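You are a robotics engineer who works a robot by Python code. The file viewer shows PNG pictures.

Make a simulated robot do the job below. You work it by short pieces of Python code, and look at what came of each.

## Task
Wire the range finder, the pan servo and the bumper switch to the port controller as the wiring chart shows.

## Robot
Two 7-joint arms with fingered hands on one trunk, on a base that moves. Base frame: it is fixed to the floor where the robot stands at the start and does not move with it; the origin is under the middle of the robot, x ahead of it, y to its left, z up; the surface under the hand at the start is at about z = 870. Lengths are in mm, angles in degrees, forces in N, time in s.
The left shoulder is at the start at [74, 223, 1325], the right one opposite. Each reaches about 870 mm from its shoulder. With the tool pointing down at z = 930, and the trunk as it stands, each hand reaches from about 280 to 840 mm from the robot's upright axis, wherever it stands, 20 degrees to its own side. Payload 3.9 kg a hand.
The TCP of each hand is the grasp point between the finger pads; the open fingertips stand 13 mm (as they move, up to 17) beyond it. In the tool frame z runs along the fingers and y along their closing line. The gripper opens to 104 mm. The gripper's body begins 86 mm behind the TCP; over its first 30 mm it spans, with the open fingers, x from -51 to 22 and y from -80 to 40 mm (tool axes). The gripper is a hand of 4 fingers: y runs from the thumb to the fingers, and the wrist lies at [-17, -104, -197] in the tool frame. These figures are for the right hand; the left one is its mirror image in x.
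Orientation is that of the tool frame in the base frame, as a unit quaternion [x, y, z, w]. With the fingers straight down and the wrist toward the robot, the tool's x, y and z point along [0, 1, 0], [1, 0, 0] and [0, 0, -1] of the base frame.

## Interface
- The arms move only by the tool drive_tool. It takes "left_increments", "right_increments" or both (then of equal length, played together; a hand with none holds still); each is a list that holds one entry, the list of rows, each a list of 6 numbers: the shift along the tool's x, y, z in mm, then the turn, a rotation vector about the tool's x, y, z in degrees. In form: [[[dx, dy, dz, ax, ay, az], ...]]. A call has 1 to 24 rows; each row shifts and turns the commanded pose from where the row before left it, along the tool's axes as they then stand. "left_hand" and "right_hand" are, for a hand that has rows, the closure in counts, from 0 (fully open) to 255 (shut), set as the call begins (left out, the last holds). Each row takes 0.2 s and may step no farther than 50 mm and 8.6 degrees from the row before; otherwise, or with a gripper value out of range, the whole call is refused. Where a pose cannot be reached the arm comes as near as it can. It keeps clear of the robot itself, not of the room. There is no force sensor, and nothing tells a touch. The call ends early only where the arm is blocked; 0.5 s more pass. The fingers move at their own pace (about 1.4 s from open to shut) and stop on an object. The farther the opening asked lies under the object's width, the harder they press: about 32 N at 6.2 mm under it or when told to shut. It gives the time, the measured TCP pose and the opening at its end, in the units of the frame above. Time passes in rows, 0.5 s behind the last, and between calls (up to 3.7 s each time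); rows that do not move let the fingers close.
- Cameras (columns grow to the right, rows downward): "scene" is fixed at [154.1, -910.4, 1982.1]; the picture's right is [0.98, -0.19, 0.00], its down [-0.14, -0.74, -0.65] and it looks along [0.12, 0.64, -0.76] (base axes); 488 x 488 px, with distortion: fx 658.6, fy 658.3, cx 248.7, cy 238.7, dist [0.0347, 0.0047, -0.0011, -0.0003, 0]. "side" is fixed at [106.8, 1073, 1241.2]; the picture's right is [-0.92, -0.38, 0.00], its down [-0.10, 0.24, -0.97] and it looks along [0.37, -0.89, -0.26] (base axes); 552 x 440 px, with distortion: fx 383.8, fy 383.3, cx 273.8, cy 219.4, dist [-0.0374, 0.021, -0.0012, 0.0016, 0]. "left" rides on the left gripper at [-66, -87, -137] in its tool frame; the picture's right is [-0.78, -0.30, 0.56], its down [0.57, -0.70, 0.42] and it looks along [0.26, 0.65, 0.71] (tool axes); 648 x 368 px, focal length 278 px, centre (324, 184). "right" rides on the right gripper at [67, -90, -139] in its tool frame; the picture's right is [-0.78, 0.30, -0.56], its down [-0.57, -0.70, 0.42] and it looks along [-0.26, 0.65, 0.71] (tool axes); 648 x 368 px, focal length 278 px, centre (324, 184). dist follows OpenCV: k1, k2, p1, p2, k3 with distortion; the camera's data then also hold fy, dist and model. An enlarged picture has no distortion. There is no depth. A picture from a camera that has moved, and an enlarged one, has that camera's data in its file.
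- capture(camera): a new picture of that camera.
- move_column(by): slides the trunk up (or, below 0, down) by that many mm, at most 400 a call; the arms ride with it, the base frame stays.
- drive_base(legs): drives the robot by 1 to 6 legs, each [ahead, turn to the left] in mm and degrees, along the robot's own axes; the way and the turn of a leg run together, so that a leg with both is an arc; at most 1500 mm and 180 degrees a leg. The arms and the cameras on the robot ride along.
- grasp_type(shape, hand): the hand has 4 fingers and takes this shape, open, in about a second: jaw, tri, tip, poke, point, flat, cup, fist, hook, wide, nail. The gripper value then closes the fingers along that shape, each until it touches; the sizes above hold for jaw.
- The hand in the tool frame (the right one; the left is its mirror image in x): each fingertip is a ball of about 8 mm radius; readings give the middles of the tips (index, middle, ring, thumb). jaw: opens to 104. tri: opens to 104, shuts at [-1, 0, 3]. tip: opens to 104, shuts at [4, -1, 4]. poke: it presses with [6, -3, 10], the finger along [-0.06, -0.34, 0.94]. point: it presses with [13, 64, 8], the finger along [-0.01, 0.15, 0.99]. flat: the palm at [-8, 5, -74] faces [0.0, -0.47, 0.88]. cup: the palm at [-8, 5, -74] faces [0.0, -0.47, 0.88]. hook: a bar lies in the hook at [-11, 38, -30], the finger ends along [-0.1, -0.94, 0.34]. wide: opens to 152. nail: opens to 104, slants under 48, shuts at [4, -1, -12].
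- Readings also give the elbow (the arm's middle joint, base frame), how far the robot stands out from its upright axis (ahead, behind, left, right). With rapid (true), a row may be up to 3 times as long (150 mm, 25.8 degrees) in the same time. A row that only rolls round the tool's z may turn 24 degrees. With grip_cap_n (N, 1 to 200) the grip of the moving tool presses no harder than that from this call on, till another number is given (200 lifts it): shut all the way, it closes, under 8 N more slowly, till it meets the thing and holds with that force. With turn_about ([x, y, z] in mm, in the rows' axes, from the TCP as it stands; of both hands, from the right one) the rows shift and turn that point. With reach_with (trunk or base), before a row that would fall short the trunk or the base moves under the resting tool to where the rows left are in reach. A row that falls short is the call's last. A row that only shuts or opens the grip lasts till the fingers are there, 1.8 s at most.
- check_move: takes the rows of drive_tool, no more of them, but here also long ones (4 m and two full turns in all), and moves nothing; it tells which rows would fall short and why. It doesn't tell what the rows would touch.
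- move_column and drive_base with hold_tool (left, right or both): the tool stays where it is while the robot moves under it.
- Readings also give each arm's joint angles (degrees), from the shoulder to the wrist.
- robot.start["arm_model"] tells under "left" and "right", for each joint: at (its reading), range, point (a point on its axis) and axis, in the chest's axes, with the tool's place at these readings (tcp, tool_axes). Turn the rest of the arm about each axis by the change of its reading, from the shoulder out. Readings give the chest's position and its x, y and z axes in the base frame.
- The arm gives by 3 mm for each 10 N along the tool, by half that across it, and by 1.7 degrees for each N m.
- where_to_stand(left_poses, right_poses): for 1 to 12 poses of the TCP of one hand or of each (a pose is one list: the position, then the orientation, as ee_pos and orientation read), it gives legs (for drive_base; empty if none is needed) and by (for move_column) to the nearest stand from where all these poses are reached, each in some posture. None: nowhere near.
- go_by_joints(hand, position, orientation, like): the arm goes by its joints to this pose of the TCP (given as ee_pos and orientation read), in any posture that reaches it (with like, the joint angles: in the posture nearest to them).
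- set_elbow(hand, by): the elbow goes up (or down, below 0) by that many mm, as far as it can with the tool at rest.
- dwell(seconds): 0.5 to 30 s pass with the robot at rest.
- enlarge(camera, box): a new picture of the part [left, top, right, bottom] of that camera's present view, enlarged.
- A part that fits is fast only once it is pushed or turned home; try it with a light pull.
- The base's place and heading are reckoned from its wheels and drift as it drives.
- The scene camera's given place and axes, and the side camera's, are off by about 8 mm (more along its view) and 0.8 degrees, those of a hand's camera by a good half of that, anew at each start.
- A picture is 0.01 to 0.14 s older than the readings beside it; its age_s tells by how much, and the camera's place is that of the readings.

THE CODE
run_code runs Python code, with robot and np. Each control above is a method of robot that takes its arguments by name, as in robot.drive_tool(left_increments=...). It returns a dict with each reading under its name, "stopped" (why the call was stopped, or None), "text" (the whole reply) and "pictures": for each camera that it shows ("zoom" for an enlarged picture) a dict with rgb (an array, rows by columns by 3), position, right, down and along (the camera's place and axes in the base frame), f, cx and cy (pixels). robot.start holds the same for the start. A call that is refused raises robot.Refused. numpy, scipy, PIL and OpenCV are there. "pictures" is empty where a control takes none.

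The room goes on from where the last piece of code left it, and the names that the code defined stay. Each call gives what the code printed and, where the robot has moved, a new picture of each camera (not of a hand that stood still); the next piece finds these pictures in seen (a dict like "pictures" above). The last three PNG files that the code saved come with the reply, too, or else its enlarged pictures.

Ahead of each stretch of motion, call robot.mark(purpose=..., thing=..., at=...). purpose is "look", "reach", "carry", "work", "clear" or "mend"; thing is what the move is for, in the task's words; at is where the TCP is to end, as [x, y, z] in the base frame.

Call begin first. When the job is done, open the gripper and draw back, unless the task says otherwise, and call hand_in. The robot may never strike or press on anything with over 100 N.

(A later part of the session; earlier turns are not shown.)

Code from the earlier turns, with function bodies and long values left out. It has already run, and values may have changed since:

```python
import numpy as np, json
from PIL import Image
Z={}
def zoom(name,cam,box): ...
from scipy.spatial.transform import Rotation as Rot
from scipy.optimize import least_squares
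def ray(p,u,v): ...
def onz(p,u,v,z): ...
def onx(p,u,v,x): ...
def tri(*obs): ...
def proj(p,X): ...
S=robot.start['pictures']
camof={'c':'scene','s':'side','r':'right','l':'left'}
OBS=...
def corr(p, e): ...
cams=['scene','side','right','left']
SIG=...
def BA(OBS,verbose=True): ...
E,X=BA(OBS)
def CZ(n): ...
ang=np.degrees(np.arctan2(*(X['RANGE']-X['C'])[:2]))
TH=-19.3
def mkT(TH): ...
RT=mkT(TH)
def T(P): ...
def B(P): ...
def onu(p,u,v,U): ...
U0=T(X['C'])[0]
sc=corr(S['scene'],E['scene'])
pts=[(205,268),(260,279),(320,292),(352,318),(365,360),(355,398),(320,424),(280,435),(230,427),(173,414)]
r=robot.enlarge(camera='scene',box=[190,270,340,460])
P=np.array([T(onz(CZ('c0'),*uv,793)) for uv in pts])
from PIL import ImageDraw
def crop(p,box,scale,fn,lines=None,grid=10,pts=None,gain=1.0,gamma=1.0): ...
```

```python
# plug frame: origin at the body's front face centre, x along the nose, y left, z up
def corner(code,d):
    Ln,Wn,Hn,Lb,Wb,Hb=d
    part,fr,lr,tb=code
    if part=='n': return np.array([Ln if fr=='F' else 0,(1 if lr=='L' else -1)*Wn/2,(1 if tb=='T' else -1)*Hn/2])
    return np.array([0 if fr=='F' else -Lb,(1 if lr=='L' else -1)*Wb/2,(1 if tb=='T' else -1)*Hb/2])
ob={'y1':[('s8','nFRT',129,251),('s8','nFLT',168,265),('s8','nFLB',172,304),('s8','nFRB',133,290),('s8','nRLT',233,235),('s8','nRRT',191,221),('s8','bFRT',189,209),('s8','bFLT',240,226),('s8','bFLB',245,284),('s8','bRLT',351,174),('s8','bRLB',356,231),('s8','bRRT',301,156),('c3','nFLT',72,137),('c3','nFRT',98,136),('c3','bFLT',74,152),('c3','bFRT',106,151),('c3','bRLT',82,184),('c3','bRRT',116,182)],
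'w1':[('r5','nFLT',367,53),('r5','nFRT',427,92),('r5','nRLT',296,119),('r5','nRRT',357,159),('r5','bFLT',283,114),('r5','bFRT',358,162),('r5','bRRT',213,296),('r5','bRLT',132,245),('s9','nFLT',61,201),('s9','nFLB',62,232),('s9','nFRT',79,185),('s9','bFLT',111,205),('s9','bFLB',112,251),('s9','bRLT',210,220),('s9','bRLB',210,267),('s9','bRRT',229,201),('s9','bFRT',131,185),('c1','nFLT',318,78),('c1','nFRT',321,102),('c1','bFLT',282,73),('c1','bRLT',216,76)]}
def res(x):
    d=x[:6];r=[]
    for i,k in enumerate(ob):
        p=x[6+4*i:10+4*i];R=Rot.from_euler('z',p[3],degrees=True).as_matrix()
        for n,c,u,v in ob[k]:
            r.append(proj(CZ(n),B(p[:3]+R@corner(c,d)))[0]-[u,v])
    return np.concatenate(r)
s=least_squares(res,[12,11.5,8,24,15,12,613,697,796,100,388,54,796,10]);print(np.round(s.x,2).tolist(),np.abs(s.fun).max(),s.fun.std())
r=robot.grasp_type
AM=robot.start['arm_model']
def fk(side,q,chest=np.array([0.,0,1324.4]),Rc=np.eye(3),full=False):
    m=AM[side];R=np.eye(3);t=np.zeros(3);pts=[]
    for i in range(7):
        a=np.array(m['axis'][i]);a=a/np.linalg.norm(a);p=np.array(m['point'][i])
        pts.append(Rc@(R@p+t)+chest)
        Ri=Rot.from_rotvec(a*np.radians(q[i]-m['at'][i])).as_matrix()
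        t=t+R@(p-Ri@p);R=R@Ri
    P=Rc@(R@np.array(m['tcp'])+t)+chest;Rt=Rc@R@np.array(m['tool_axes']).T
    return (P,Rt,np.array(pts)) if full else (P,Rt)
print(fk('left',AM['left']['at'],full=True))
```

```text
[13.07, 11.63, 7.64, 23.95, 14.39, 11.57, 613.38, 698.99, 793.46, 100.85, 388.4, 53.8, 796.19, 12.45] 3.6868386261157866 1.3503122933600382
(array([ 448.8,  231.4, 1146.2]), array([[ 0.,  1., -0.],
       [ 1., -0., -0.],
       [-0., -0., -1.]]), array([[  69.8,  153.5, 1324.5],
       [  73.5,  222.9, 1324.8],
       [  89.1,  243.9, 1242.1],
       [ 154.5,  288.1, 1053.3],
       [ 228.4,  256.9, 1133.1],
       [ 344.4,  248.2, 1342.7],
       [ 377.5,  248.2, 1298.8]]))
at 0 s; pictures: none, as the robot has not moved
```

```python
sd=corr(S['side'],E['side'])
print('chart TL',[T(a) if i==0 else a for i,a in enumerate(tri((sc,474,160),(sd,234,147)))])
print('chart BL',[T(a) if i==0 else a for i,a in enumerate(tri((sc,372,240),(sd,267,228)))])
print('chart BR',[T(a) if i==0 else a for i,a in enumerate(tri((sc,366,420),(sd,338,207)))])
print('pcb top',[T(a) if i==0 else a for i,a in enumerate(tri((CZ('c4'),412,143),(CZ('s1'),87,117)))])
def Rz(a): return Rot.from_euler('z',a,degrees=True).as_matrix()
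def Rgrip(side,mode,yaw,t):
    # tool axes in the table frame; mode 'out': wrist on the hand's own side, 'in': wrist inside
    sgn=(1 if side=='right' else -1)*(1 if mode=='out' else -1)
    y=np.array([0,sgn,0.]);z=np.array([np.sin(np.radians(t)),0,-np.cos(np.radians(t))]);x=np.cross(y,z)
    return Rz(yaw)@np.stack([x,y,z],1)
def ik(side,P,R,q0,chest,Rc,w=0.02):
    lo,hi=np.array(AM[side]['range']).T
    def f(q):
        p,r=fk(side,q,chest,Rc)
        return np.r_[p-P,np.degrees(Rot.from_matrix(r@R.T).as_rotvec())*3,w*(q-q0)]
    s=least_squares(f,np.clip(q0,lo+2.1,hi-2.1),bounds=(lo+2,hi-2))
    return s.x,np.linalg.norm(s.fun[:3]),np.linalg.norm(s.fun[3:6])/3
def iks(side,P,R,chest,Rc,n=6):
    rng=np.random.default_rng(0);lo,hi=np.array(AM[side]['range']).T;best=None
    qn=np.array([40,30,0,90,0,-50,0.])
    for i in range(n):
        q0=qn+(rng.normal(size=7)*[20,20,30,20,50,30,60] if i else 0)
        q,e1,e2=ik(side,P,R,q0,chest,Rc);q,e1,e2=ik(side,P,R,q,chest,Rc)
        c=e1+3*e2+0.005*np.linalg.norm(q-qn)
        if best is None or c<best[0]: best=(c,q,e1,e2)
    return best[1:]
for name,side,P,yaw in [('w1','left',(372,51,798),12),('D','left',(478,-35,830),0),('y1','left',(616,684,798),101),('RANGE','left',(478,168,830),0),('b1','left',(318,-161,798),180),('b2','right',(314,-282,798),180),('PAN','right',(478,-162,830),0),('BUMP','right',(478,-268,830),0)]:
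    for mode in ['out','in']:
        for lab,Rc,dz in [('asis',Rz(19.3),-100),('faced',np.eye(3),-100),('faced',np.eye(3),-200)]:
            q,e1,e2=iks(side,np.array(P,float),Rgrip(side,mode,yaw,25),np.array([0,0,1324.4+dz]),Rc,3)
            print(name,side,mode,lab,dz,q.round(0),round(e1,1),round(e2,1))
```

```text
chart TL [array([ 718.3,  164. , 1126.7]), array([1.6, 1.6])]
chart BL [array([564.3, 166.6, 870.5]), array([1.5, 1.5])]
chart BR [array([ 564.6, -259.5,  864.3]), array([0.6, 0.6])]
pcb top [array([522.2, 192.7, 886.2]), array([0.5, 0.5])]
w1 left out asis -100 [ 15.  33. -68. 120.  18. -51. -27.] 0.0 0.0
w1 left out faced -100 [ -2.  47. -57. 130.   6. -46. -16.] 0.0 0.0
w1 left out faced -200 [-24.   2. -38. 142.   5. -81. -61.] 0.0 0.0
w1 left in asis -100 [  -7.  -18.  -62.   78.  -56. -106.  145.] 0.0 0.0
w1 left in faced -100 [ -14.  -13.  -50.   91.  -59. -109.  147.] 0.0 0.0
w1 left in faced -200 [ -18.  -21.  -51.  102.  -72. -113.  131.] 0.2 0.2
D left out asis -100 [ 31.  11. -62.  98.  38. -57. -45.] 0.0 0.0
D left out faced -100 [ 20.  31. -54. 114.  31. -55. -33.] 0.0 0.0
D left out faced -200 [ 25.  31. -47. 125.  37. -69. -29.] 0.0 0.0
D left in asis -100 [  38.  -21.  -76.   60.   -5. -111.  159.] 0.0 0.0
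D left in faced -100 [  10.  -21.  -45.   72.  -49. -107.  141.] 0.0 0.0
D left in faced -200 [  11.  -21.  -46.   86.  -54. -113.  130.] 6.5 4.9
y1 left out asis -100 [  66.   29. -129.   21.   89.  -11.   28.] 24.4 5.0
y1 left out faced -100 [ 36.  40.  -1.  30.  18. -35. -12.] 0.0 0.0
y1 left out faced -200 [ 30.  43.   8.  53.  17. -54. -13.] 0.0 0.0
y1 left in asis -100 [  70.   26. -108.   22.   89.  -67. -170.] 90.1 33.4
y1 left in faced -100 [  60.   46.  -99.   24.   90.  -73. -170.] 63.7 25.2
y1 left in faced -200 [  68.   51. -100.   28.   90.  -84. -170.] 50.5 21.6
RANGE left out asis -100 [ 20.  27. -38. 108.  58. -66. -71.] 0.0 0.0
RANGE left out faced -100 [ -1.  46. -23. 123.  60. -57. -65.] 0.0 0.0
RANGE left out faced -200 [  1.  43. -12. 132.  63. -73. -58.] 0.0 0.0
RANGE left in asis -100 [  3. -14. -42.  85. -52. -91. 119.] 0.0 0.0
RANGE left in faced -100 [ -8. -10. -28. 101. -56. -92. 118.] 0.0 0.0
RANGE left in faced -200 [  -2.  -12.  -29.  111.  -58. -104.  106.] 0.0 0.0
b1 left out asis -100 [  73.  -21.  -91.   68.   85. -102.  170.] 34.1 14.7
b1 left out faced -100 [  69.  -21.  -88.   50.   89. -113.  170.] 0.3 0.2
b1 left out faced -200 [ -12.  -21.  -65.   96.  -37. -113.  126.] 55.0 39.9
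b1 left in asis -100 [ 22. -19. -54.  73.  49. -87. -35.] 0.0 0.0
b1 left in faced -100 [ 17.   0. -48.  94.  51. -83. -24.] 0.0 0.0
b1 left in faced -200 [ 23.   3. -47. 107.  57. -91. -11.] 0.0 0.0
b2 right out asis -100 [ -22.  -21.    9.  116.  -56. -109.   70.] 0.0 0.0
b2 right out faced -100 [ -12.  -16.   -8.  104.  -57. -113.   72.] 0.0 0.0
b2 right out faced -200 [ -13.  -21.  -11.  118.  -70. -113.   57.] 9.4 6.4
b2 right in asis -100 [ -29.   25.   24.  117.   76. -113.  -66.] 0.0 0.0
b2 right in faced -100 [  -7.   30.    1.  110.   75. -113.  -61.] 0.0 0.0
b2 right in faced -200 [  -7.   43.    6.  122.   94. -113.  -47.] 0.0 0.0
PAN right out asis -100 [-31.  41.   3. 132.  60. -56. -69.] 0.0 0.0
PAN right out faced -100 [ -0.  46. -25. 123.  59. -56. -63.] 0.0 0.0
PAN right out faced -200 [  2.  43. -13. 133.  62. -73. -57.] 0.0 0.0
PAN right in asis -100 [-21. -12. -14. 114. -58. -89. 117.] 0.0 0.0
PAN right in faced -100 [ -8. -10. -29. 100. -56. -92. 119.] 0.0 0.0
PAN right in faced -200 [  -2.  -12.  -30.  111.  -58. -104.  107.] 0.0 0.0
BUMP right out asis -100 [-28.  21.  26. 125.  68. -80. -92.] 0.0 0.0
BUMP right out faced -100 [ -8.  35.  -1. 117.  67. -74. -85.] 0.0 0.0
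BUMP right out faced -200 [ -3.  34.   8. 127.  70. -87. -75.] 0.0 0.0
BUMP right in asis -100 [-22. -21.   6. 119. -54. -73. 101.] 0.0 0.0
BUMP right in faced -100 [-12. -11. -14. 107. -53. -80. 105.] 0.0 0.0
BUMP right in faced -200 [ -5. -13. -14. 118. -55. -93.  93.] 0.0 0.0
at 0 s; pictures: none, as the robot has not moved
```

```python
robot.mark(purpose='reach',thing='white lead',at=B([372,51,798]).tolist())
r=robot.grasp_type(shape='tip',hand='left')
r=robot.grasp_type(shape='tip',hand='right');print(r['text']);last=r
zoom('s7','side',[225,80,345,176])
zoom('c7','scene',[245,10,335,100])
zoom('c8','scene',[305,175,410,280])
```

```text
t: 1.8
left_ee_pos: [448.0, 231.8, 1146.6]
left_orientation: [0.707, 0.707, 0.0, 0.0]
left_width: 97.9
left_shape: tip
left_fingertips: [[-12.2, 58.1, 3.0], [10.2, -2.8, -44.7], [30.2, -6.5, -54.0], [-0.4, -60.4, 0.5]]
left_joint angles: [10.4, 14.3, -6.3, 143.7, 8.9, -114.9, 18.6]
left_elbow: [154.2, 288.2, 1051.5]
right_ee_pos: [453.1, -222.4, 1125.4]
right_orientation: [0.708, 0.706, 0.0, 0.001]
right_width: 98.2
right_shape: tip
right_fingertips: [[12.2, 57.9, 2.6], [-10.7, -2.8, -41.2], [-30.0, -7.5, -50.7], [0.0, -59.7, 1.3]]
right_joint angles: [7.3, 14.3, -9.5, 142.3, 6.6, -110.4, 19.6]
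right_elbow: [139.4, -287.7, 1048.7]
trunk travel left (down, up): [-777.0, 163.0]
robot x, y, heading: [-1.7, 0.2, 0.1]
stands out: [521.0, 235.0, 349.0, 350.0]
chest position: [0.1, -0.5, 1324.4]
chest axes: [[1.0, 0.0, -0.0001], [0.0, 1.0, 0.0], [0.0001, 0.0, 1.0]]
s7 4.58 times; it has an f, cx and cy of its own 1757.9 224.9 641.8 (443, 552, 3)
c7 5.43 times; it has an f, cx and cy of its own 3579.2 20.0 1238.2 (488, 488, 3)
c8 4.65 times; it has an f, cx and cy of its own 3061.9 -261.0 295.8 (488, 488, 3)
at 2 s; pictures: scene, right, left, side, 031_zoom.png, 032_zoom.png, 033_zoom.png
```

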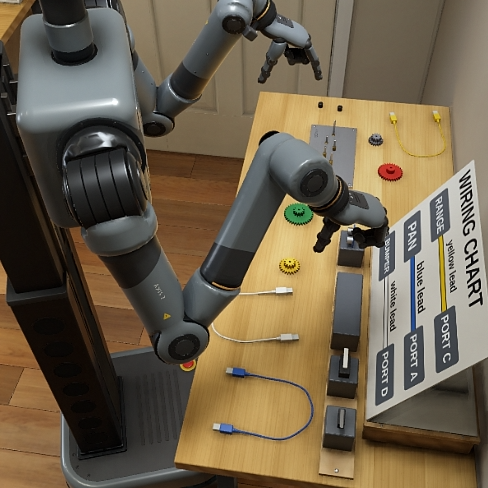

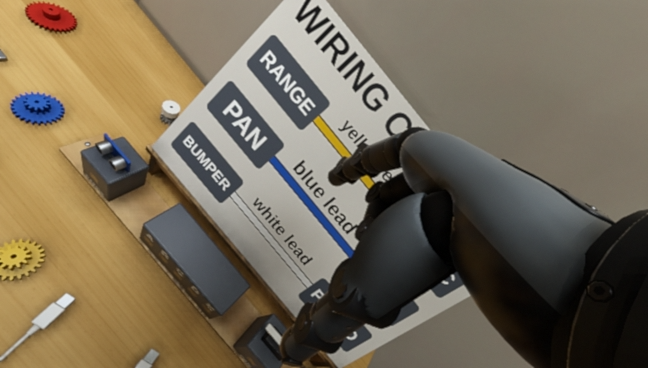

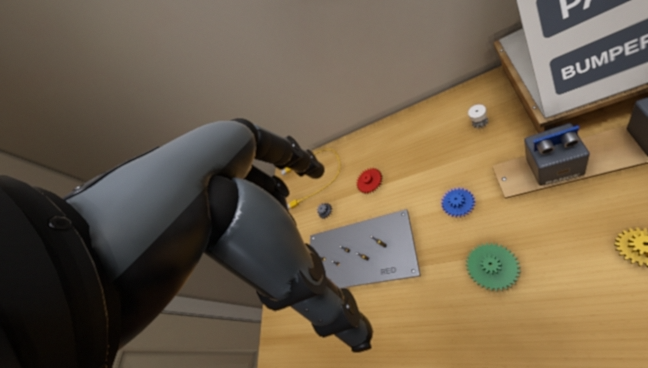

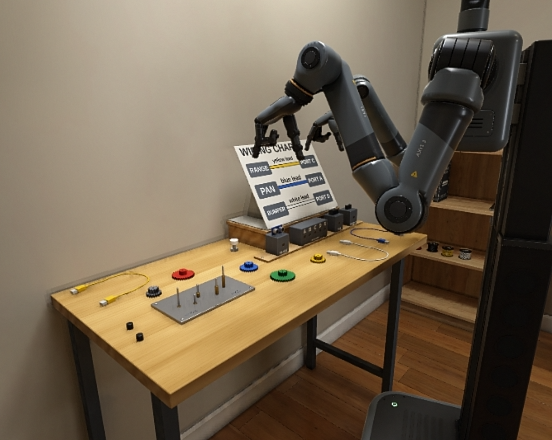

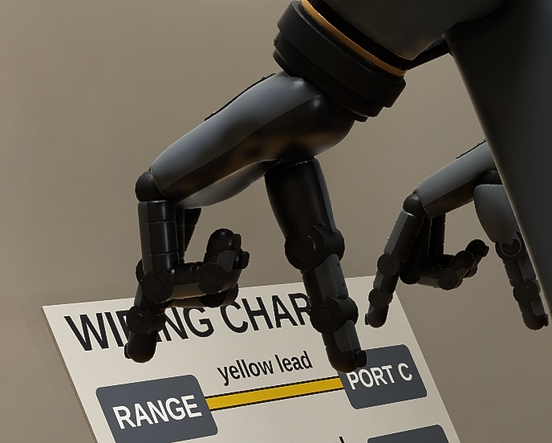

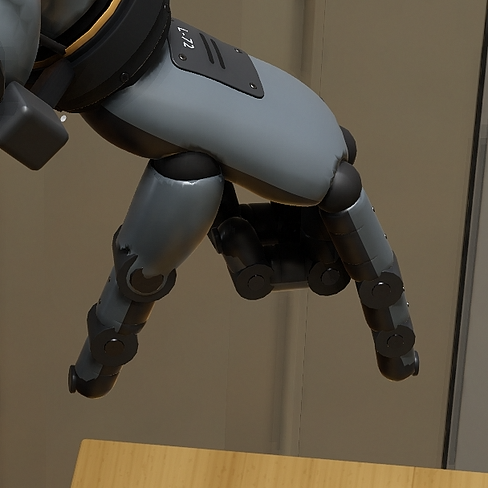

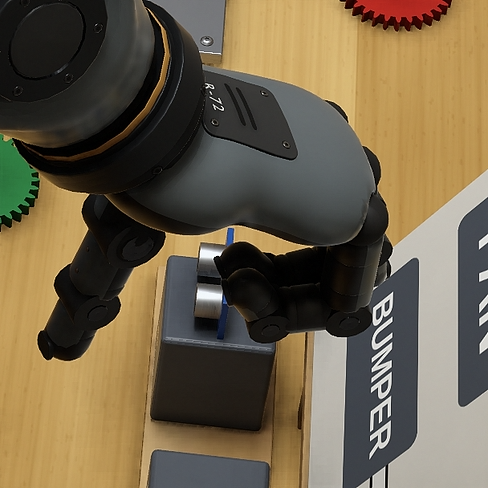

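```python
print('leg foot',T(onz(sd,386,393,0)),'rear leg',T(onz(sd,311,368,0)))
print('estop',tri((sc,188,364),(sd,394,404)))
for z in (200,250,300):
    print(z,[onz(sd,u,v,z).round(0).tolist() for u,v in [(365,410),(380,392),(455,398),(360,435)]],[onz(sc,u,v,z).round(0).tolist() for u,v in [(62,462),(80,484),(175,472),(150,347)]])
zoom('s10','side',[290,230,552,440])
zoom('c9','scene',[30,300,218,488])
```

```text
leg foot [ 340. -381.    0.] rear leg [ 706.2 -301.5    0. ]
estop (array([142.3,  33.5, 369.6]), array([1.9, 1.9]))
200 [[241.0, -102.0, 200.0], [203.0, -218.0, 200.0], [-64.0, -288.0, 200.0], [237.0, 19.0, 200.0]] [[-236.0, -103.0, 200.0], [-188.0, -174.0, 200.0], [66.0, -191.0, 200.0], [34.0, 216.0, 200.0]]
250 [[235.0, -45.0, 250.0], [199.0, -155.0, 250.0], [-56.0, -222.0, 250.0], [231.0, 70.0, 250.0]] [[-225.0, -125.0, 250.0], [-178.0, -194.0, 250.0], [69.0, -211.0, 250.0], [37.0, 184.0, 250.0]]
300 [[228.0, 12.0, 300.0], [194.0, -93.0, 300.0], [-47.0, -156.0, 300.0], [225.0, 121.0, 300.0]] [[-214.0, -148.0, 300.0], [-169.0, -215.0, 300.0], [71.0, -231.0, 300.0], [41.0, 152.0, 300.0]]
s10 2.07 times; it has an f, cx and cy of its own 793.3 -32.3 -22.0 (443, 552, 3)
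c9 2.61 times; it has an f, cx and cy of its own 1715.9 567.4 -159.5 (488, 488, 3)
at 2 s; pictures: 035_zoom.png, 036_zoom.png
```

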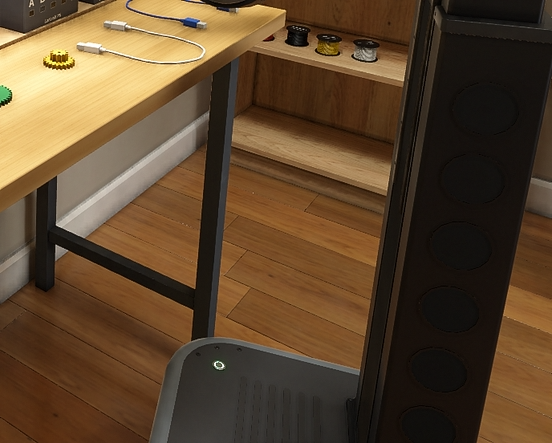

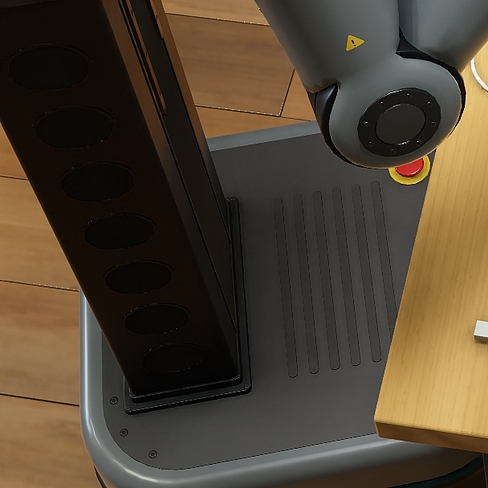

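```python
def pose(side,r=None):
    r=r or last
    return T(np.array(r[side+'_ee_pos'],float)),RT.T@Rot.from_quat(r[side+'_orientation']).as_matrix()
def tips(side,r=None): 
    r=r or last; return np.array(r[side+'_fingertips'],float)
def show(side):
    P,R=pose(side);print(side,'P',P,'w',last[side+'_width'],'tips',last[side+'_fingertips'][0],last[side+'_fingertips'][3],'q',last[side+'_joint angles'],'stop',last['stopped'],'chest',last['chest position'])
def path(P0,R0,wps,blend=0.4,N=400):
    # wps: list of (P,R); corners are rounded; returns dense samples
    Ps=[P0]+[np.array(w[0],float) for w in wps];Rs=[R0]+[w[1] for w in wps]
    L=[max(np.linalg.norm(Ps[i+1]-Ps[i]),np.degrees(Rot.from_matrix(Rs[i].T@Rs[i+1]).magnitude())*5.5,1e-3) for i in range(len(wps))]
    S_=np.r_[0,np.cumsum(L)]
    def lin(s):
        i=min(max(np.searchsorted(S_,s,side='right')-1,0),len(L)-1);f=(s-S_[i])/L[i]
        return Ps[i]+(Ps[i+1]-Ps[i])*f,Rs[i]@Rot.from_rotvec(Rot.from_matrix(Rs[i].T@Rs[i+1]).as_rotvec()*f).as_matrix()
    def mix(a,b,f): return a[0]+(b[0]-a[0])*f,a[1]@Rot.from_rotvec(Rot.from_matrix(a[1].T@b[1]).as_rotvec()*f).as_matrix()
    def at(s):
        for i in range(1,len(L)):
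            d=blend*min(L[i-1],L[i])
            if abs(s-S_[i])<d:
                f=(s-S_[i]+d)/(2*d);a,b,c=lin(S_[i]-d),(Ps[i],Rs[i]),lin(S_[i]+d)
                return mix(mix(a,b,f),mix(b,c,f),f)
        return lin(s)
    return at,S_[-1]
def prof(n,ramp=2.5):
    v=np.array([min(1,(i+.8)/ramp,(n-i-.4)/(ramp+.5)) for i in range(n)]);return np.cumsum(v)/v.sum()
def nrows(Ltot,step):
    n=1
    while np.max(np.diff(np.r_[0,prof(n)]))*Ltot>step: n+=1
    return n
def mkrows(P0,R0,at,Ltot,n):
    rows=[];P,R=P0,R0
    for f in prof(n):
        Q,Rq=at(f*Ltot)
        rows.append(np.r_[R.T@(Q-P),np.degrees(Rot.from_matrix(R.T@Rq).as_rotvec())].round(4).tolist());P,R=Q,Rq
    return rows
def plan(wp,step=38,nmin=1):
    pl={s:(pose(s),)+path(*pose(s),w) for s,w in wp.items()}
    n=max([nrows(v[2],step) for v in pl.values()]+[nmin])
    return {s:mkrows(*v[0],v[1],v[2],n) for s,v in pl.items()}
def play(rows,grip=None,**kw):
    global last
    n=len(next(iter(rows.values())));k=int(np.ceil(n/24));m=int(np.ceil(n/k))
    for i in range(0,n,m):
        a={s+'_increments':[r[i:i+m]] for s,r in rows.items()}
        for s,g in (grip or {}).items(): a[s+'_hand']=int(g)
        last=robot.drive_tool(**a,**kw)
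        if last['stopped']: print('STOPPED',last['stopped']);break
    for s in rows: show(s)
    return last
def check(rows):
    n=len(next(iter(rows.values())))
    if n>24:
        k=int(np.ceil(n/24));new={}
        for s,rr in rows.items():
            o=[]
            for i in range(0,n,k):
                P=np.zeros(3);R=np.eye(3)
                for r in rr[i:i+k]: P=P+R@r[:3];R=R@Rot.from_rotvec(np.radians(r[3:])).as_matrix()
                o.append(np.r_[P,np.degrees(Rot.from_matrix(R).as_rotvec())].tolist())
            new[s]=o
        rows=new
    print(n,'rows:',robot.check_move(**{s+'_increments':[r] for s,r in rows.items()})['text'])
robot.mark(purpose='reach',thing='white lead',at=B([372,51,798]).tolist())
last=robot.drive_base(legs=[[0,-19.4]]);print(last['robot x, y, heading'],last['stopped'])
last=robot.move_column(by=-100);print(last['text'])
show('left');show('right')
Rw=Rgrip('left','out',12,35)
rows=plan({'left':[((385,80,900),Rw),((372,51,845),Rw)]});check(rows)
```

```text
[0.9, -0.7, -19.2] None
t: 5.5
left_ee_pos: [500.2, 69.6, 1045.7]
left_orientation: [0.815, 0.579, 0.0, 0.0]
left_width: 97.9
left_shape: tip
left_fingertips: [[-12.2, 58.1, 3.0], [10.2, -2.8, -44.7], [30.2, -6.5, -54.0], [-0.4, -60.4, 0.5]]
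left_joint angles: [10.0, 14.3, -6.4, 143.7, 8.9, -114.5, 18.6]
left_elbow: [238.9, 221.9, 954.8]
right_ee_pos: [356.0, -359.9, 1025.6]
right_orientation: [0.816, 0.578, 0.0, -0.001]
right_width: 98.1
right_shape: tip
right_fingertips: [[12.2, 57.9, 2.6], [-11.2, -2.7, -45.5], [-30.1, -6.8, -53.6], [0.0, -59.7, 1.3]]
right_joint angles: [7.1, 14.4, -9.7, 142.2, 6.6, -110.0, 19.7]
right_elbow: [32.2, -318.3, 954.2]
trunk travel left (down, up): [-677.0, 263.0]
robot x, y, heading: [0.9, -0.7, -19.2]
stands out: [521.0, 242.0, 350.0, 351.0]
chest position: [0.2, 0.2, 1226.7]
chest axes: [[0.9437, -0.3307, 0.0002], [0.3307, 0.9437, 0.0], [-0.0002, 0.0001, 1.0]]
left P [ 449.1  231.  1045.7] w 97.9 tips [-12.2, 58.1, 3.0] [-0.4, -60.4, 0.5] q [10.0, 14.3, -6.4, 143.7, 8.9, -114.5, 18.6] stop None chest [0.2, 0.2, 1226.7]
right P [ 454.9 -222.  1025.6] w 98.1 tips [12.2, 57.9, 2.6] [0.0, -59.7, 1.3] q [7.1, 14.4, -9.7, 142.2, 6.6, -110.0, 19.7] stop None chest [0.2, 0.2, 1226.7]
17 rows: left hand would fall short: row 4, 5, 6, 7, 8, 9, 10 (row 4: the arm would meet the robot's body; short by 17.0 mm and 7.0 degrees; another posture of the arm reaches the last pose; with reach_with the robot looks for a place from which the rows are in reach)
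left fingertips at the last pose, as now bent (base frame): [[352.0, -131.0, 836.0], [351.0, -69.0, 888.0], [362.0, -66.0, 907.0], [376.0, -15.0, 844.0]]
at 5 s; pictures: scene, right, left, side
```

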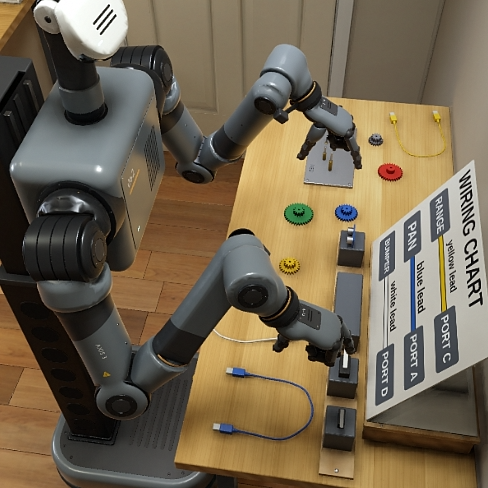

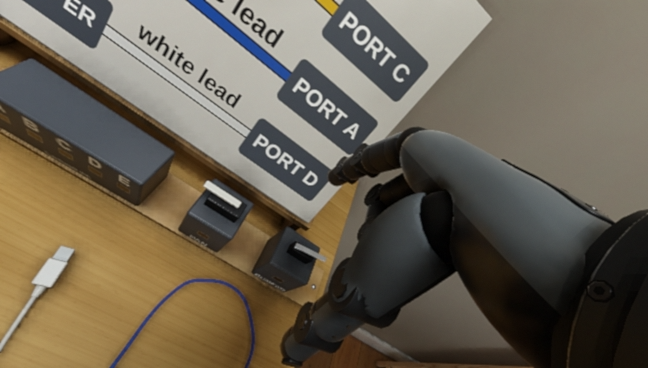

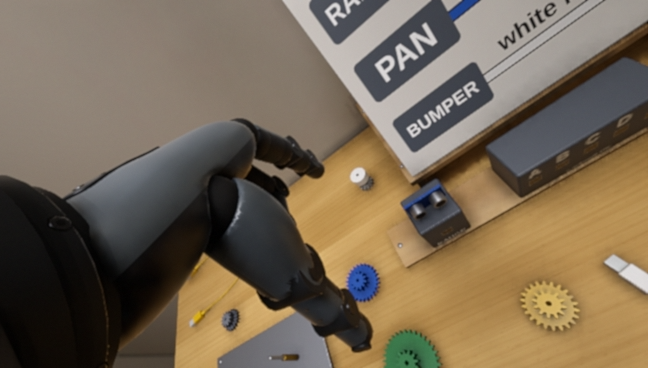

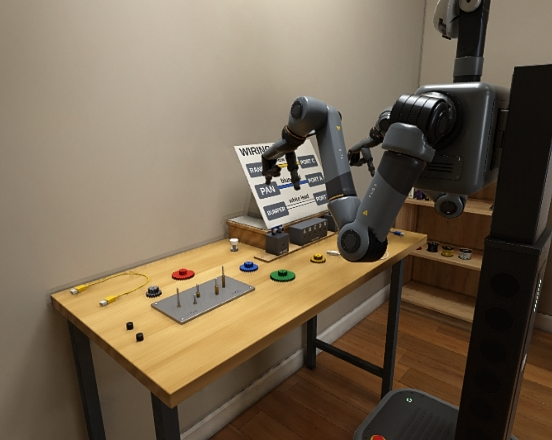

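```python
zoom('l3','left',[380,50,648,280])
zoom('l4','left',[470,230,648,340])
zoom('r6','right',[0,50,270,300])
for mid in [[((450,170,920),Rgrip('left','out',60,8)),((420,80,875),Rgrip('left','out',20,30))],
            [((450,200,900),Rgrip('left','out',80,5)),((410,90,870),Rgrip('left','out',20,25))],
            [((440,120,900),Rgrip('left','out',50,5))]]:
    rows=plan({'left':mid+[((372,51,845),Rw)]});check(rows)
```

```text
l3 1.60 times; it has an f, cx and cy of its own 445.6 129.6 214.4 (368, 648, 3)
l4 3.35 times; it has an f, cx and cy of its own 931.8 -435.9 -153.9 (368, 648, 3)
r6 1.47 times; it has an f, cx and cy of its own 410.0 476.9 197.2 (368, 648, 3)
16 rows: every row is in reach
left fingertips at the last pose, as now bent (base frame): [[352.0, -130.0, 836.0], [352.0, -69.0, 888.0], [362.0, -66.0, 907.0], [376.0, -15.0, 844.0]]
18 rows: every row is in reach
left fingertips at the last pose, as now bent (base frame): [[352.0, -130.0, 836.0], [352.0, -69.0, 889.0], [362.0, -66.0, 907.0], [376.0, -14.0, 845.0]]
16 rows: every row is in reach
left fingertips at the last pose, as now bent (base frame): [[352.0, -130.0, 836.0], [352.0, -69.0, 888.0], [362.0, -66.0, 907.0], [376.0, -14.0, 844.0]]
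at 5 s; pictures: scene, side, 041_zoom.png, 042_zoom.png, 043_zoom.png
```

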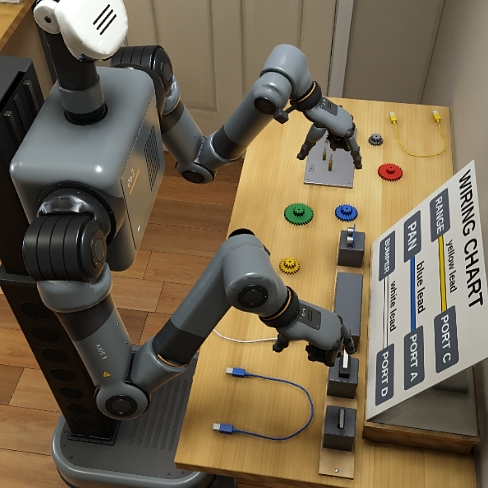

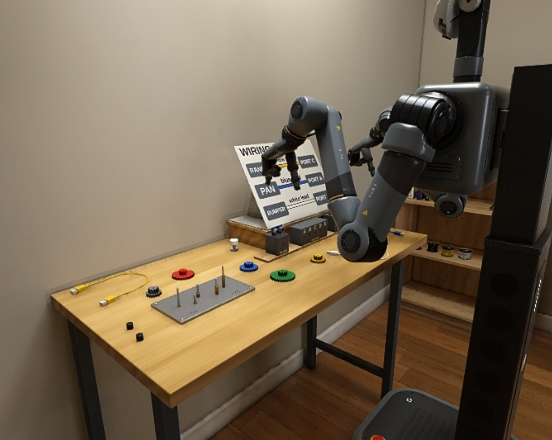

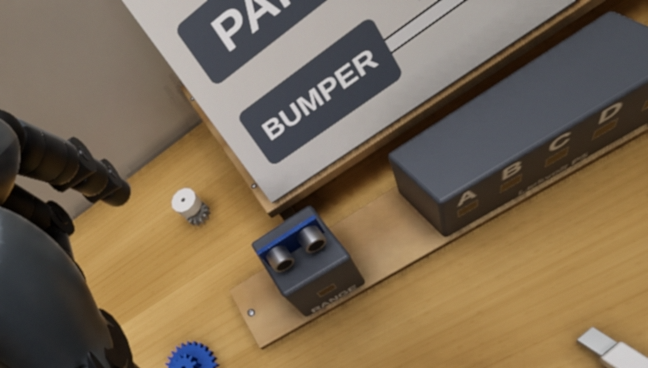

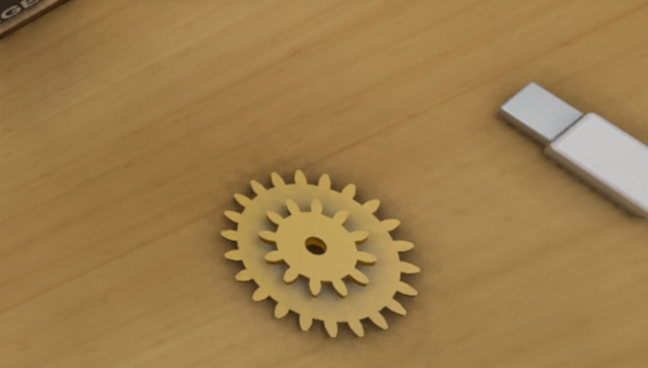

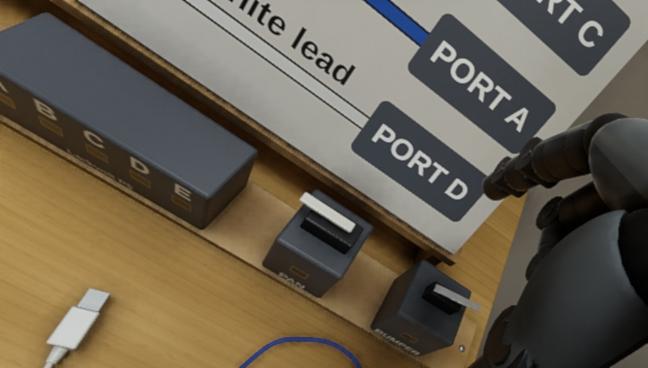

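```python
robot.mark(purpose='reach',thing='white lead',at=B([372,51,798]).tolist())
rows=plan({'left':[((445,165,925),Rgrip('left','out',60,8)),((410,80,878),Rgrip('left','out',20,30)),((372,51,838),Rw)]});check(rows)
play(rows,grip={'left':170});print(last['text'])
```

```text
16 rows: every row is in reach
left fingertips at the last pose, as now bent (base frame): [[352.0, -131.0, 829.0], [352.0, -69.0, 882.0], [362.0, -66.0, 900.0], [376.0, -15.0, 838.0]]
left P [372.8  50.8 838.4] w 33.1 tips [-9.0, 23.4, 4.1] [0.4, -27.0, 3.2] q [-16.5, 35.7, -49.9, 135.4, -4.3, -49.3, -31.4] stop None chest [0.6, 0.1, 1223.6]
t: 9.0
left_ee_pos: [368.6, -75.3, 838.4]
left_orientation: [0.951, -0.062, 0.301, 0.02]
left_width: 33.1
left_shape: tip
left_fingertips: [[-9.0, 23.4, 4.1], [11.2, -2.9, -46.0], [30.2, -6.5, -54.0], [0.4, -27.0, 3.2]]
left_joint angles: [-16.5, 35.7, -49.9, 135.4, -4.3, -49.3, -31.4]
left_elbow: [124.8, 348.2, 981.6]
right_ee_pos: [355.9, -359.8, 1025.3]
right_orientation: [0.816, 0.578, 0.0, -0.001]
right_width: 98.1
right_shape: tip
right_fingertips: [[12.2, 57.9, 2.6], [-11.2, -2.7, -45.5], [-30.1, -6.8, -53.6], [0.0, -59.7, 1.3]]
right_joint angles: [7.5, 14.4, -9.5, 142.4, 6.8, -110.5, 19.7]
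right_elbow: [38.8, -317.4, 946.8]
left joints allow a turn about the tool's z of: [270.0, -40.0]
trunk travel left (down, up): [-677.0, 263.0]
robot x, y, heading: [0.9, -0.7, -19.2]
stands out: [521.0, 242.0, 448.0, 351.0]
chest position: [0.6, 0.1, 1223.6]
chest axes: [[0.9438, -0.3306, 0.0], [0.3306, 0.9438, 0.0], [0.0, 0.0, 1.0]]
at 9 s; pictures: scene, left, side
```

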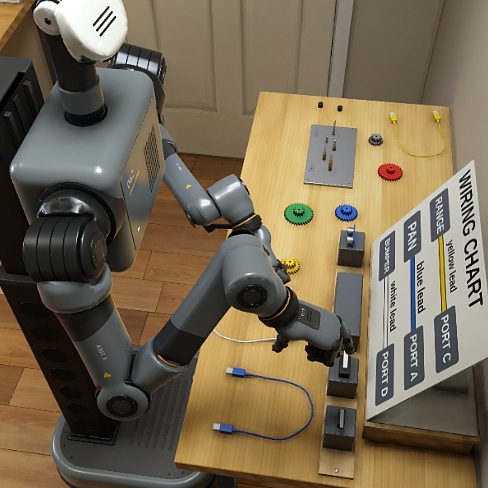

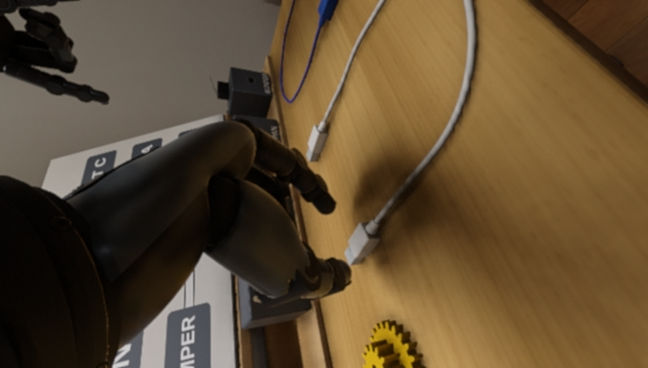

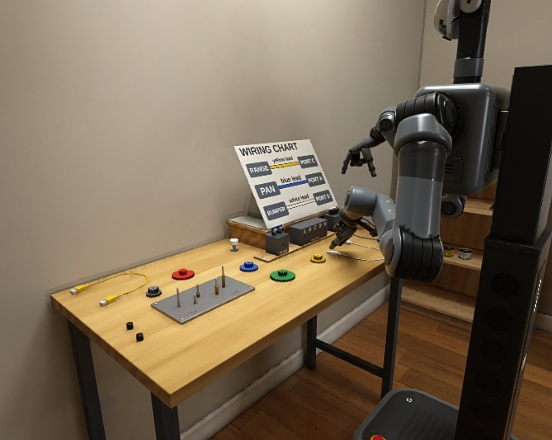

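```python
RD={}
_zoom=zoom
def zoom(name,cam,box,q=True):
    r=robot.enlarge(camera=cam,box=[int(round(b)) for b in box]); Z[name]=r['pictures']['zoom']; RD[name]=last; return Z[name]
zoom('l5','left',[280,170,430,300])
zoom('s11','side',[310,210,385,270])
zoom('r7','right',[0,200,150,330])
```

```text
at 9 s; pictures: 051_zoom.png, 052_zoom.png, 053_zoom.png
```

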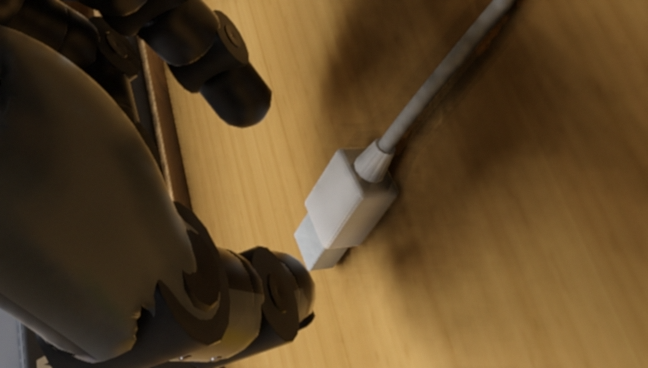

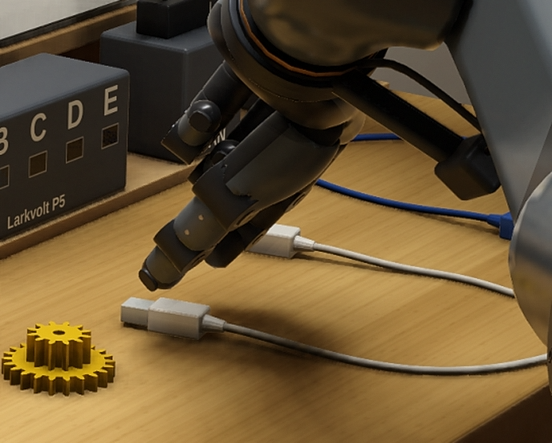

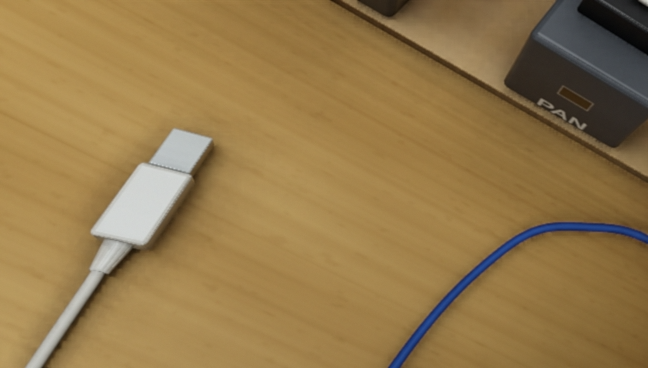

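```python
PD=np.array([13,11.8,7.8,24,14.8,11.8])
def boxedges(x0,x1,w,h):
    c=[np.array([x,y*w/2,z*h/2]) for x in (x0,x1) for y in (-1,1) for z in (-1,1)]
    return [(c[i],c[j]) for i in range(8) for j in range(i+1,8) if bin(i^j).count('1')==1]
def pluglines(p,P,R,col=(255,0,0)):
    ed=boxedges(0,PD[0],PD[1],PD[2])+boxedges(-PD[3],0,PD[4],PD[5])
    return [(list(proj(p,B(np.array([P+R@a,P+R@b])))),col) for a,b in ed]
def circ(p,Xt,rad=8,col=(0,255,0)):
    c=B(Xt);d=c-p['position'];d/=np.linalg.norm(d);a=np.cross(d,[0,0,1]);a/=np.linalg.norm(a);b=np.cross(d,a)
    t=np.linspace(0,2*np.pi,40)
    return (list(proj(p,c+rad*(np.outer(np.cos(t),a)+np.outer(np.sin(t),b)))),col)
def tipsW(side,r=None):
    P,R=pose(side,r);return P+tips(side,r)@R.T
for n,box,sca in [('l5',(170,40,430,360),2.5),('s11',(110,200,270,360),4)]:
    p=CZ(n);tw=tipsW('left')
    crop(p,box,sca,n+'_o.png',lines=pluglines(p,np.array([388.4,53.8,796.2]),Rz(12.45))+[circ(p,tw[0]),circ(p,tw[3])],grid=20,gamma=0.6)
```

```text
at 9 s; pictures: l5_o.png, s11_o.png
```

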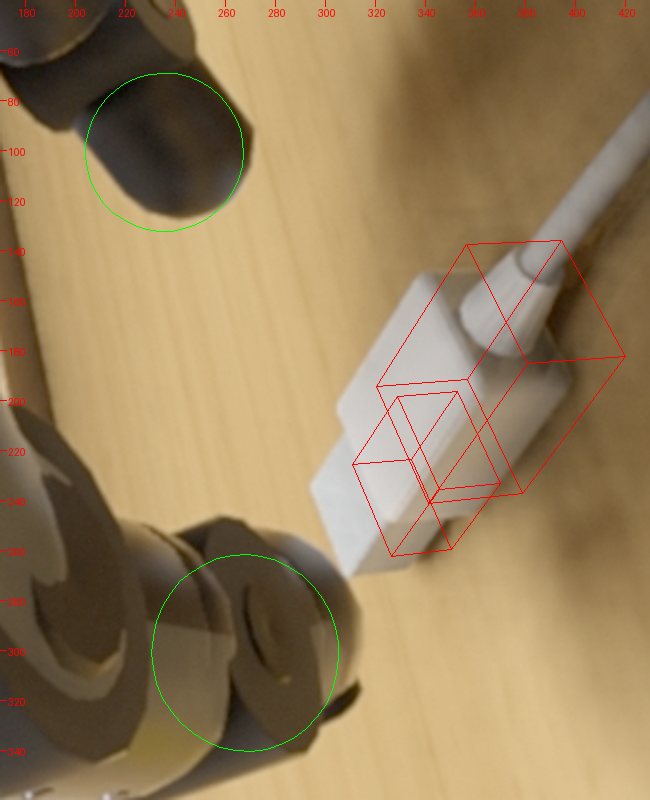

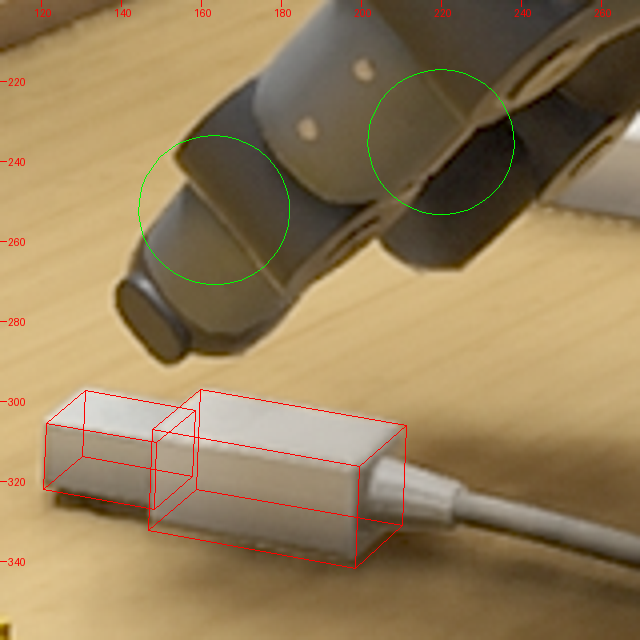

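```python
EP0={'r1','r2','r3','r4','r5','l1','l2'}
OBS['gY']+=[('l4',316,245),('s11',60,332)]
OBS['kn']+=[('l3',185,202)]
OBS['bsL']+=[('l3',251,313)]
OBS['RANGE']+=[('l3',327,290)]
OBS['A']=[('s1',391,197),('r4',342,259),('l3',468,210)]
OBS['B']+=[('l3',511,187),('r6',52,130),('s2',45,363)]
OBS['C']+=[('l3',557,159),('r6',95,154),('s2',93,344)]
OBS['D']=[('s2',138,326),('l3',605,130),('r6',139,180),('s1',534,141)]
OBS['E']=[('s2',182,309),('r6',182,203)]
OBS['PAN']=[('s2',315,257),('r7',575,98),('r6',299,273)]
OBS['BUMP']=[('s2',447,205),('r6',408,337)]
for k in ['w1nl','w1nr','y1']: OBS.pop(k,None)
OBS['gr']=OBS['gr'][:2]
POB={k:list(v) for k,v in ob.items()}
POB['w1']+=[('l5','bRRT',336,148),('l5','bRLT',363,196),('l5','bFRT',303,203),('l5','bFLT',326,250),('l5','bRLB',400,190),('l5','nFRT',294,235),('l5','nFLT',309,271),('l5','nFLB',334,265),('l4','nFLT',500,107),('l4','nFRT',533,82),('l4','nRLT',549,141),('l4','nRRT',583,114)]
POB['w2']=[('r7','nFLT',174,129),('r7','nFRT',212,138),('r7','bFLT',142,162),('r7','bFRT',191,175),('r7','bRLT',90,234),('r7','bRRT',144,247),('c1','nFLT',354,361),('c1','nFRT',357,389),('c1','bFLT',315,357),('c1','bRLT',246,360),('s9','nFLT',242,57),('s9','nFLB',242,84),('s9','nFRT',259,42),('s9','bRLT',380,69),('s9','bRLB',380,113),('s9','bRRT',398,53)]
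PP={'y1':np.array([613.4,699,796,100.8]),'w1':np.array([388.4,53.8,796,12.4]),'w2':np.array([414,-64,796,10.])}
TOB=[('s11','left',3,163,270),('s11','left',0,220,250),('l5','left',0,240,96),('l5','left',3,276,290)]
def pkey(n):
    c=camof[n[0]]
    return None if c in('scene','side') else (c,)+tuple(np.round(Z[n]['position']/3).astype(int))
def xf(p,t,rv):
    R=Rot.from_rotvec(np.radians(rv)).as_matrix();q=dict(p);q['position']=p['position']+t
    for a in('right','down','along'): q[a]=R@p[a]
    return q
def BA2(verbose=True):
    global E,X,PP,ODO,PN
    names=list(OBS);pn=list(POB)
    used=set([o[0] for k in OBS for o in OBS[k]]+[o[0] for k in POB for o in POB[k]]+[o[0] for o in TOB])
    keys=sorted(set(pkey(n) for n in used)-{None})
    X0=np.array([X[k] if k in X else tri(*[(Z[n],u,v) for n,u,v in OBS[k]])[0] for k in names])
    x0=np.r_[np.concatenate([E[c] for c in cams]),np.zeros(3),np.zeros(6*len(keys)),X0.ravel(),np.concatenate([PP[k] for k in pn])]
    def unpack(x):
        Ee={c:x[6*i:6*i+6] for i,c in enumerate(cams)};o=x[24:27];i=27
        N={k:x[i+6*j:i+6*j+6] for j,k in enumerate(keys)};i+=6*len(keys)
        Xx=dict(zip(names,x[i:i+3*len(names)].reshape(-1,3)));i+=3*len(names)
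        return Ee,o,N,Xx,dict(zip(pn,x[i:].reshape(-1,4)))
    def cam(n,Ee,o,N):
        p=corr(Z[n],Ee[camof[n[0]]]);k=pkey(n)
        if k: p=xf(p,N[k][:3],N[k][3:])
        if n in EP0: p=xf(p,np.r_[o[:2],0]+Rz(o[2])@p['position']-p['position'],[0,0,o[2]])
        return p
    def res(x,lab=None):
        Ee,o,N,Xx,Pp=unpack(x);C={n:cam(n,Ee,o,N) for n in used}
        r=[Ee[c]/SIG[c] for c in cams]+[o/[2,2,.3]]+[N[k]/[.5,.5,.5,.07,.07,.07] for k in keys]
        def add(l,e):
            r.append(e)
            if lab is not None and np.abs(e).max()>2.2: print(l,e)
        for k in names:
            for n,u,v in OBS[k]: add((k,n),(proj(C[n],Xx[k])[0]-[u,v])/1.0)
        for k in pn:
            for n,c,u,v in POB[k]: add((k,n,c),(proj(C[n],B(Pp[k][:3]+Rz(Pp[k][3])@corner(c,[13,11.7,7.7,24,14.5,11.6])))[0]-[u,v])/1.5)
        for n,sd_,i,u,v in TOB:
            Pw=B(tipsW(sd_,RD[n])[i]);pxmm=C[n]['f']/((Pw-C[n]['position'])@C[n]['along'])
            add(('tip',n,i),(proj(C[n],Pw)[0]-[u,v])/(0.8*pxmm))
        zs=np.array([Pp[k][2] for k in pn]);r.append((zs-zs.mean())/0.4)
        zs=np.array([Xx[k][2] for k in PORTS]);r.append((zs-zs.mean())/0.2)
        return np.concatenate(r)
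    s=least_squares(res,x0,loss='soft_l1',f_scale=2,max_nfev=30)
    E,ODO,PN,X,PP=unpack(s.x)
    if verbose:
        res(s.x,1)
        for c in cams: print(c,np.round(E[c],2).tolist())
        print('odo',ODO.round(2).tolist());print({k:np.round(v,2).tolist() for k,v in PN.items()})
        for k in PORTS+['gY']: print(k,T(X[k]))
        print(PP)
PORTS=['RANGE','A','B','C','D','E','PAN','BUMP']
SIG['left']=SIG['right']=np.array([3,3,5,.4,.4,.4])
BA2()
```

```text
('A', 'r4') [-0.1 -2.5]
('B', 'l3') [-0.1 -3.1]
('B', 'r6') [-1.2 -2.7]
('y1', 's8', 'bFRT') [-2.4 -0.4]
('y1', 's8', 'bRLB') [2.4 0.2]
('tip', 's11', 3) [ 0.8 -4.3]
('tip', 's11', 0) [ 0.7 -3.1]
('tip', 'l5', 0) [-1.5  3. ]
('tip', 'l5', 3) [-2.8  3.6]
scene [-0.1, 2.92, 0.28, 0.1, -0.55, 0.19]
side [-3.66, 5.73, -0.04, -0.39, 0.23, 0.56]
right [0.08, -5.32, -3.93, 0.27, 0.02, 0.21]
left [3.35, -1.52, -13.09, 0.15, -0.6, -0.39]
odo [-1.46, -0.58, -0.11]
{('left', np.int64(83), np.int64(10), np.int64(304)): [-0.31, 0.33, -0.7, 0.04, 0.05, -0.0], ('left', np.int64(121), np.int64(56), np.int64(427)): [-0.05, -0.05, -0.06, -0.01, 0.01, -0.01], ('left', np.int64(132), np.int64(12), np.int64(394)): [0.44, 0.52, 0.41, 0.04, -0.09, 0.04], ('right', np.int64(97), np.int64(-89), np.int64(388)): [0.14, 0.04, 0.41, 0.02, -0.04, -0.01], ('right', np.int64(121), np.int64(-51), np.int64(421)): [-0.05, 0.01, -0.23, -0.03, 0.02, 0.0]}
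RANGE [494.3 168.1 835.4]
A [493.9  56.9 835.4]
B [494.1  26.5 835.3]
C [493.8  -3.4 835.5]
D [493.7 -33.7 835.5]
E [494.4 -64.2 835.5]
PAN [ 493.9 -160.2  835.4]
BUMP [ 493.4 -265.8  835.5]
gY [387.7 128.2 814.3]
{'y1': array([614.1, 697.9, 800.4, 100.7]), 'w1': array([389.3,  54.3, 800.8,  12.3]), 'w2': array([414.2, -64.4, 801.1,  12.4])}
at 9 s; pictures: none, as the robot has not moved
```

```python
GT={'left':(np.array([-7.5,13.5,4.2]),np.array([0.2,-16,3.1])),'right':(np.array([7.5,13.5,4.0]),np.array([-0.2,-16,3.3]))}
def gframe(side):
    I,Th=GT[side];y=(I-Th)/np.linalg.norm(I-Th);z=np.array([0,0,1.]);z-=y*(z@y);z/=np.linalg.norm(z)
    return (I+Th)/2,np.stack([np.cross(y,z),y,z],1)
def G2T(side,P,yaw,t=35,mode='out'):
    o,G=gframe(side);R=Rgrip(side,mode,yaw,t)@G.T
    return np.array(P,float)-R@o,R
p=PP['w1'];pin=p[:3]+Rz(p[3])@[-14,0,0];pin[2]=805.0
tg=G2T('left',pin,p[3]);up=G2T('left',pin+[0,0,18],p[3]);print(pin,tg[0])
robot.mark(purpose='reach',thing='white lead',at=B(tg[0]).tolist())
rows=plan({'left':[up,tg]},step=22);check(rows)
play(rows,grip={'left':186});print(tipsW('left')[[0,3]])
zoom('l6','left',[260,170,410,300])
zoom('s12','side',[320,232,365,268])
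```

```text
[375.6  51.3 805. ] [376.7  51.4 810.2]
7 rows: every row is in reach
left fingertips at the last pose, as now bent (base frame): [[368.0, -100.0, 806.0], [355.0, -65.0, 853.0], [365.0, -58.0, 870.0], [371.0, -50.0, 803.0]]
left P [374.3  50.9 814.4] w 28.3 tips [-9.4, 21.4, 4.0] [3.3, -20.8, 2.0] q [-26.9, 27.3, -45.8, 128.3, -14.2, -34.7, -24.2] stop None chest [-0.8, 1.4, 1223.1]
[[378.1  28.  809.6]
 [369.8  71.3 811. ]]
at 11 s; pictures: scene, left, side, 056_zoom.png, 057_zoom.png
```

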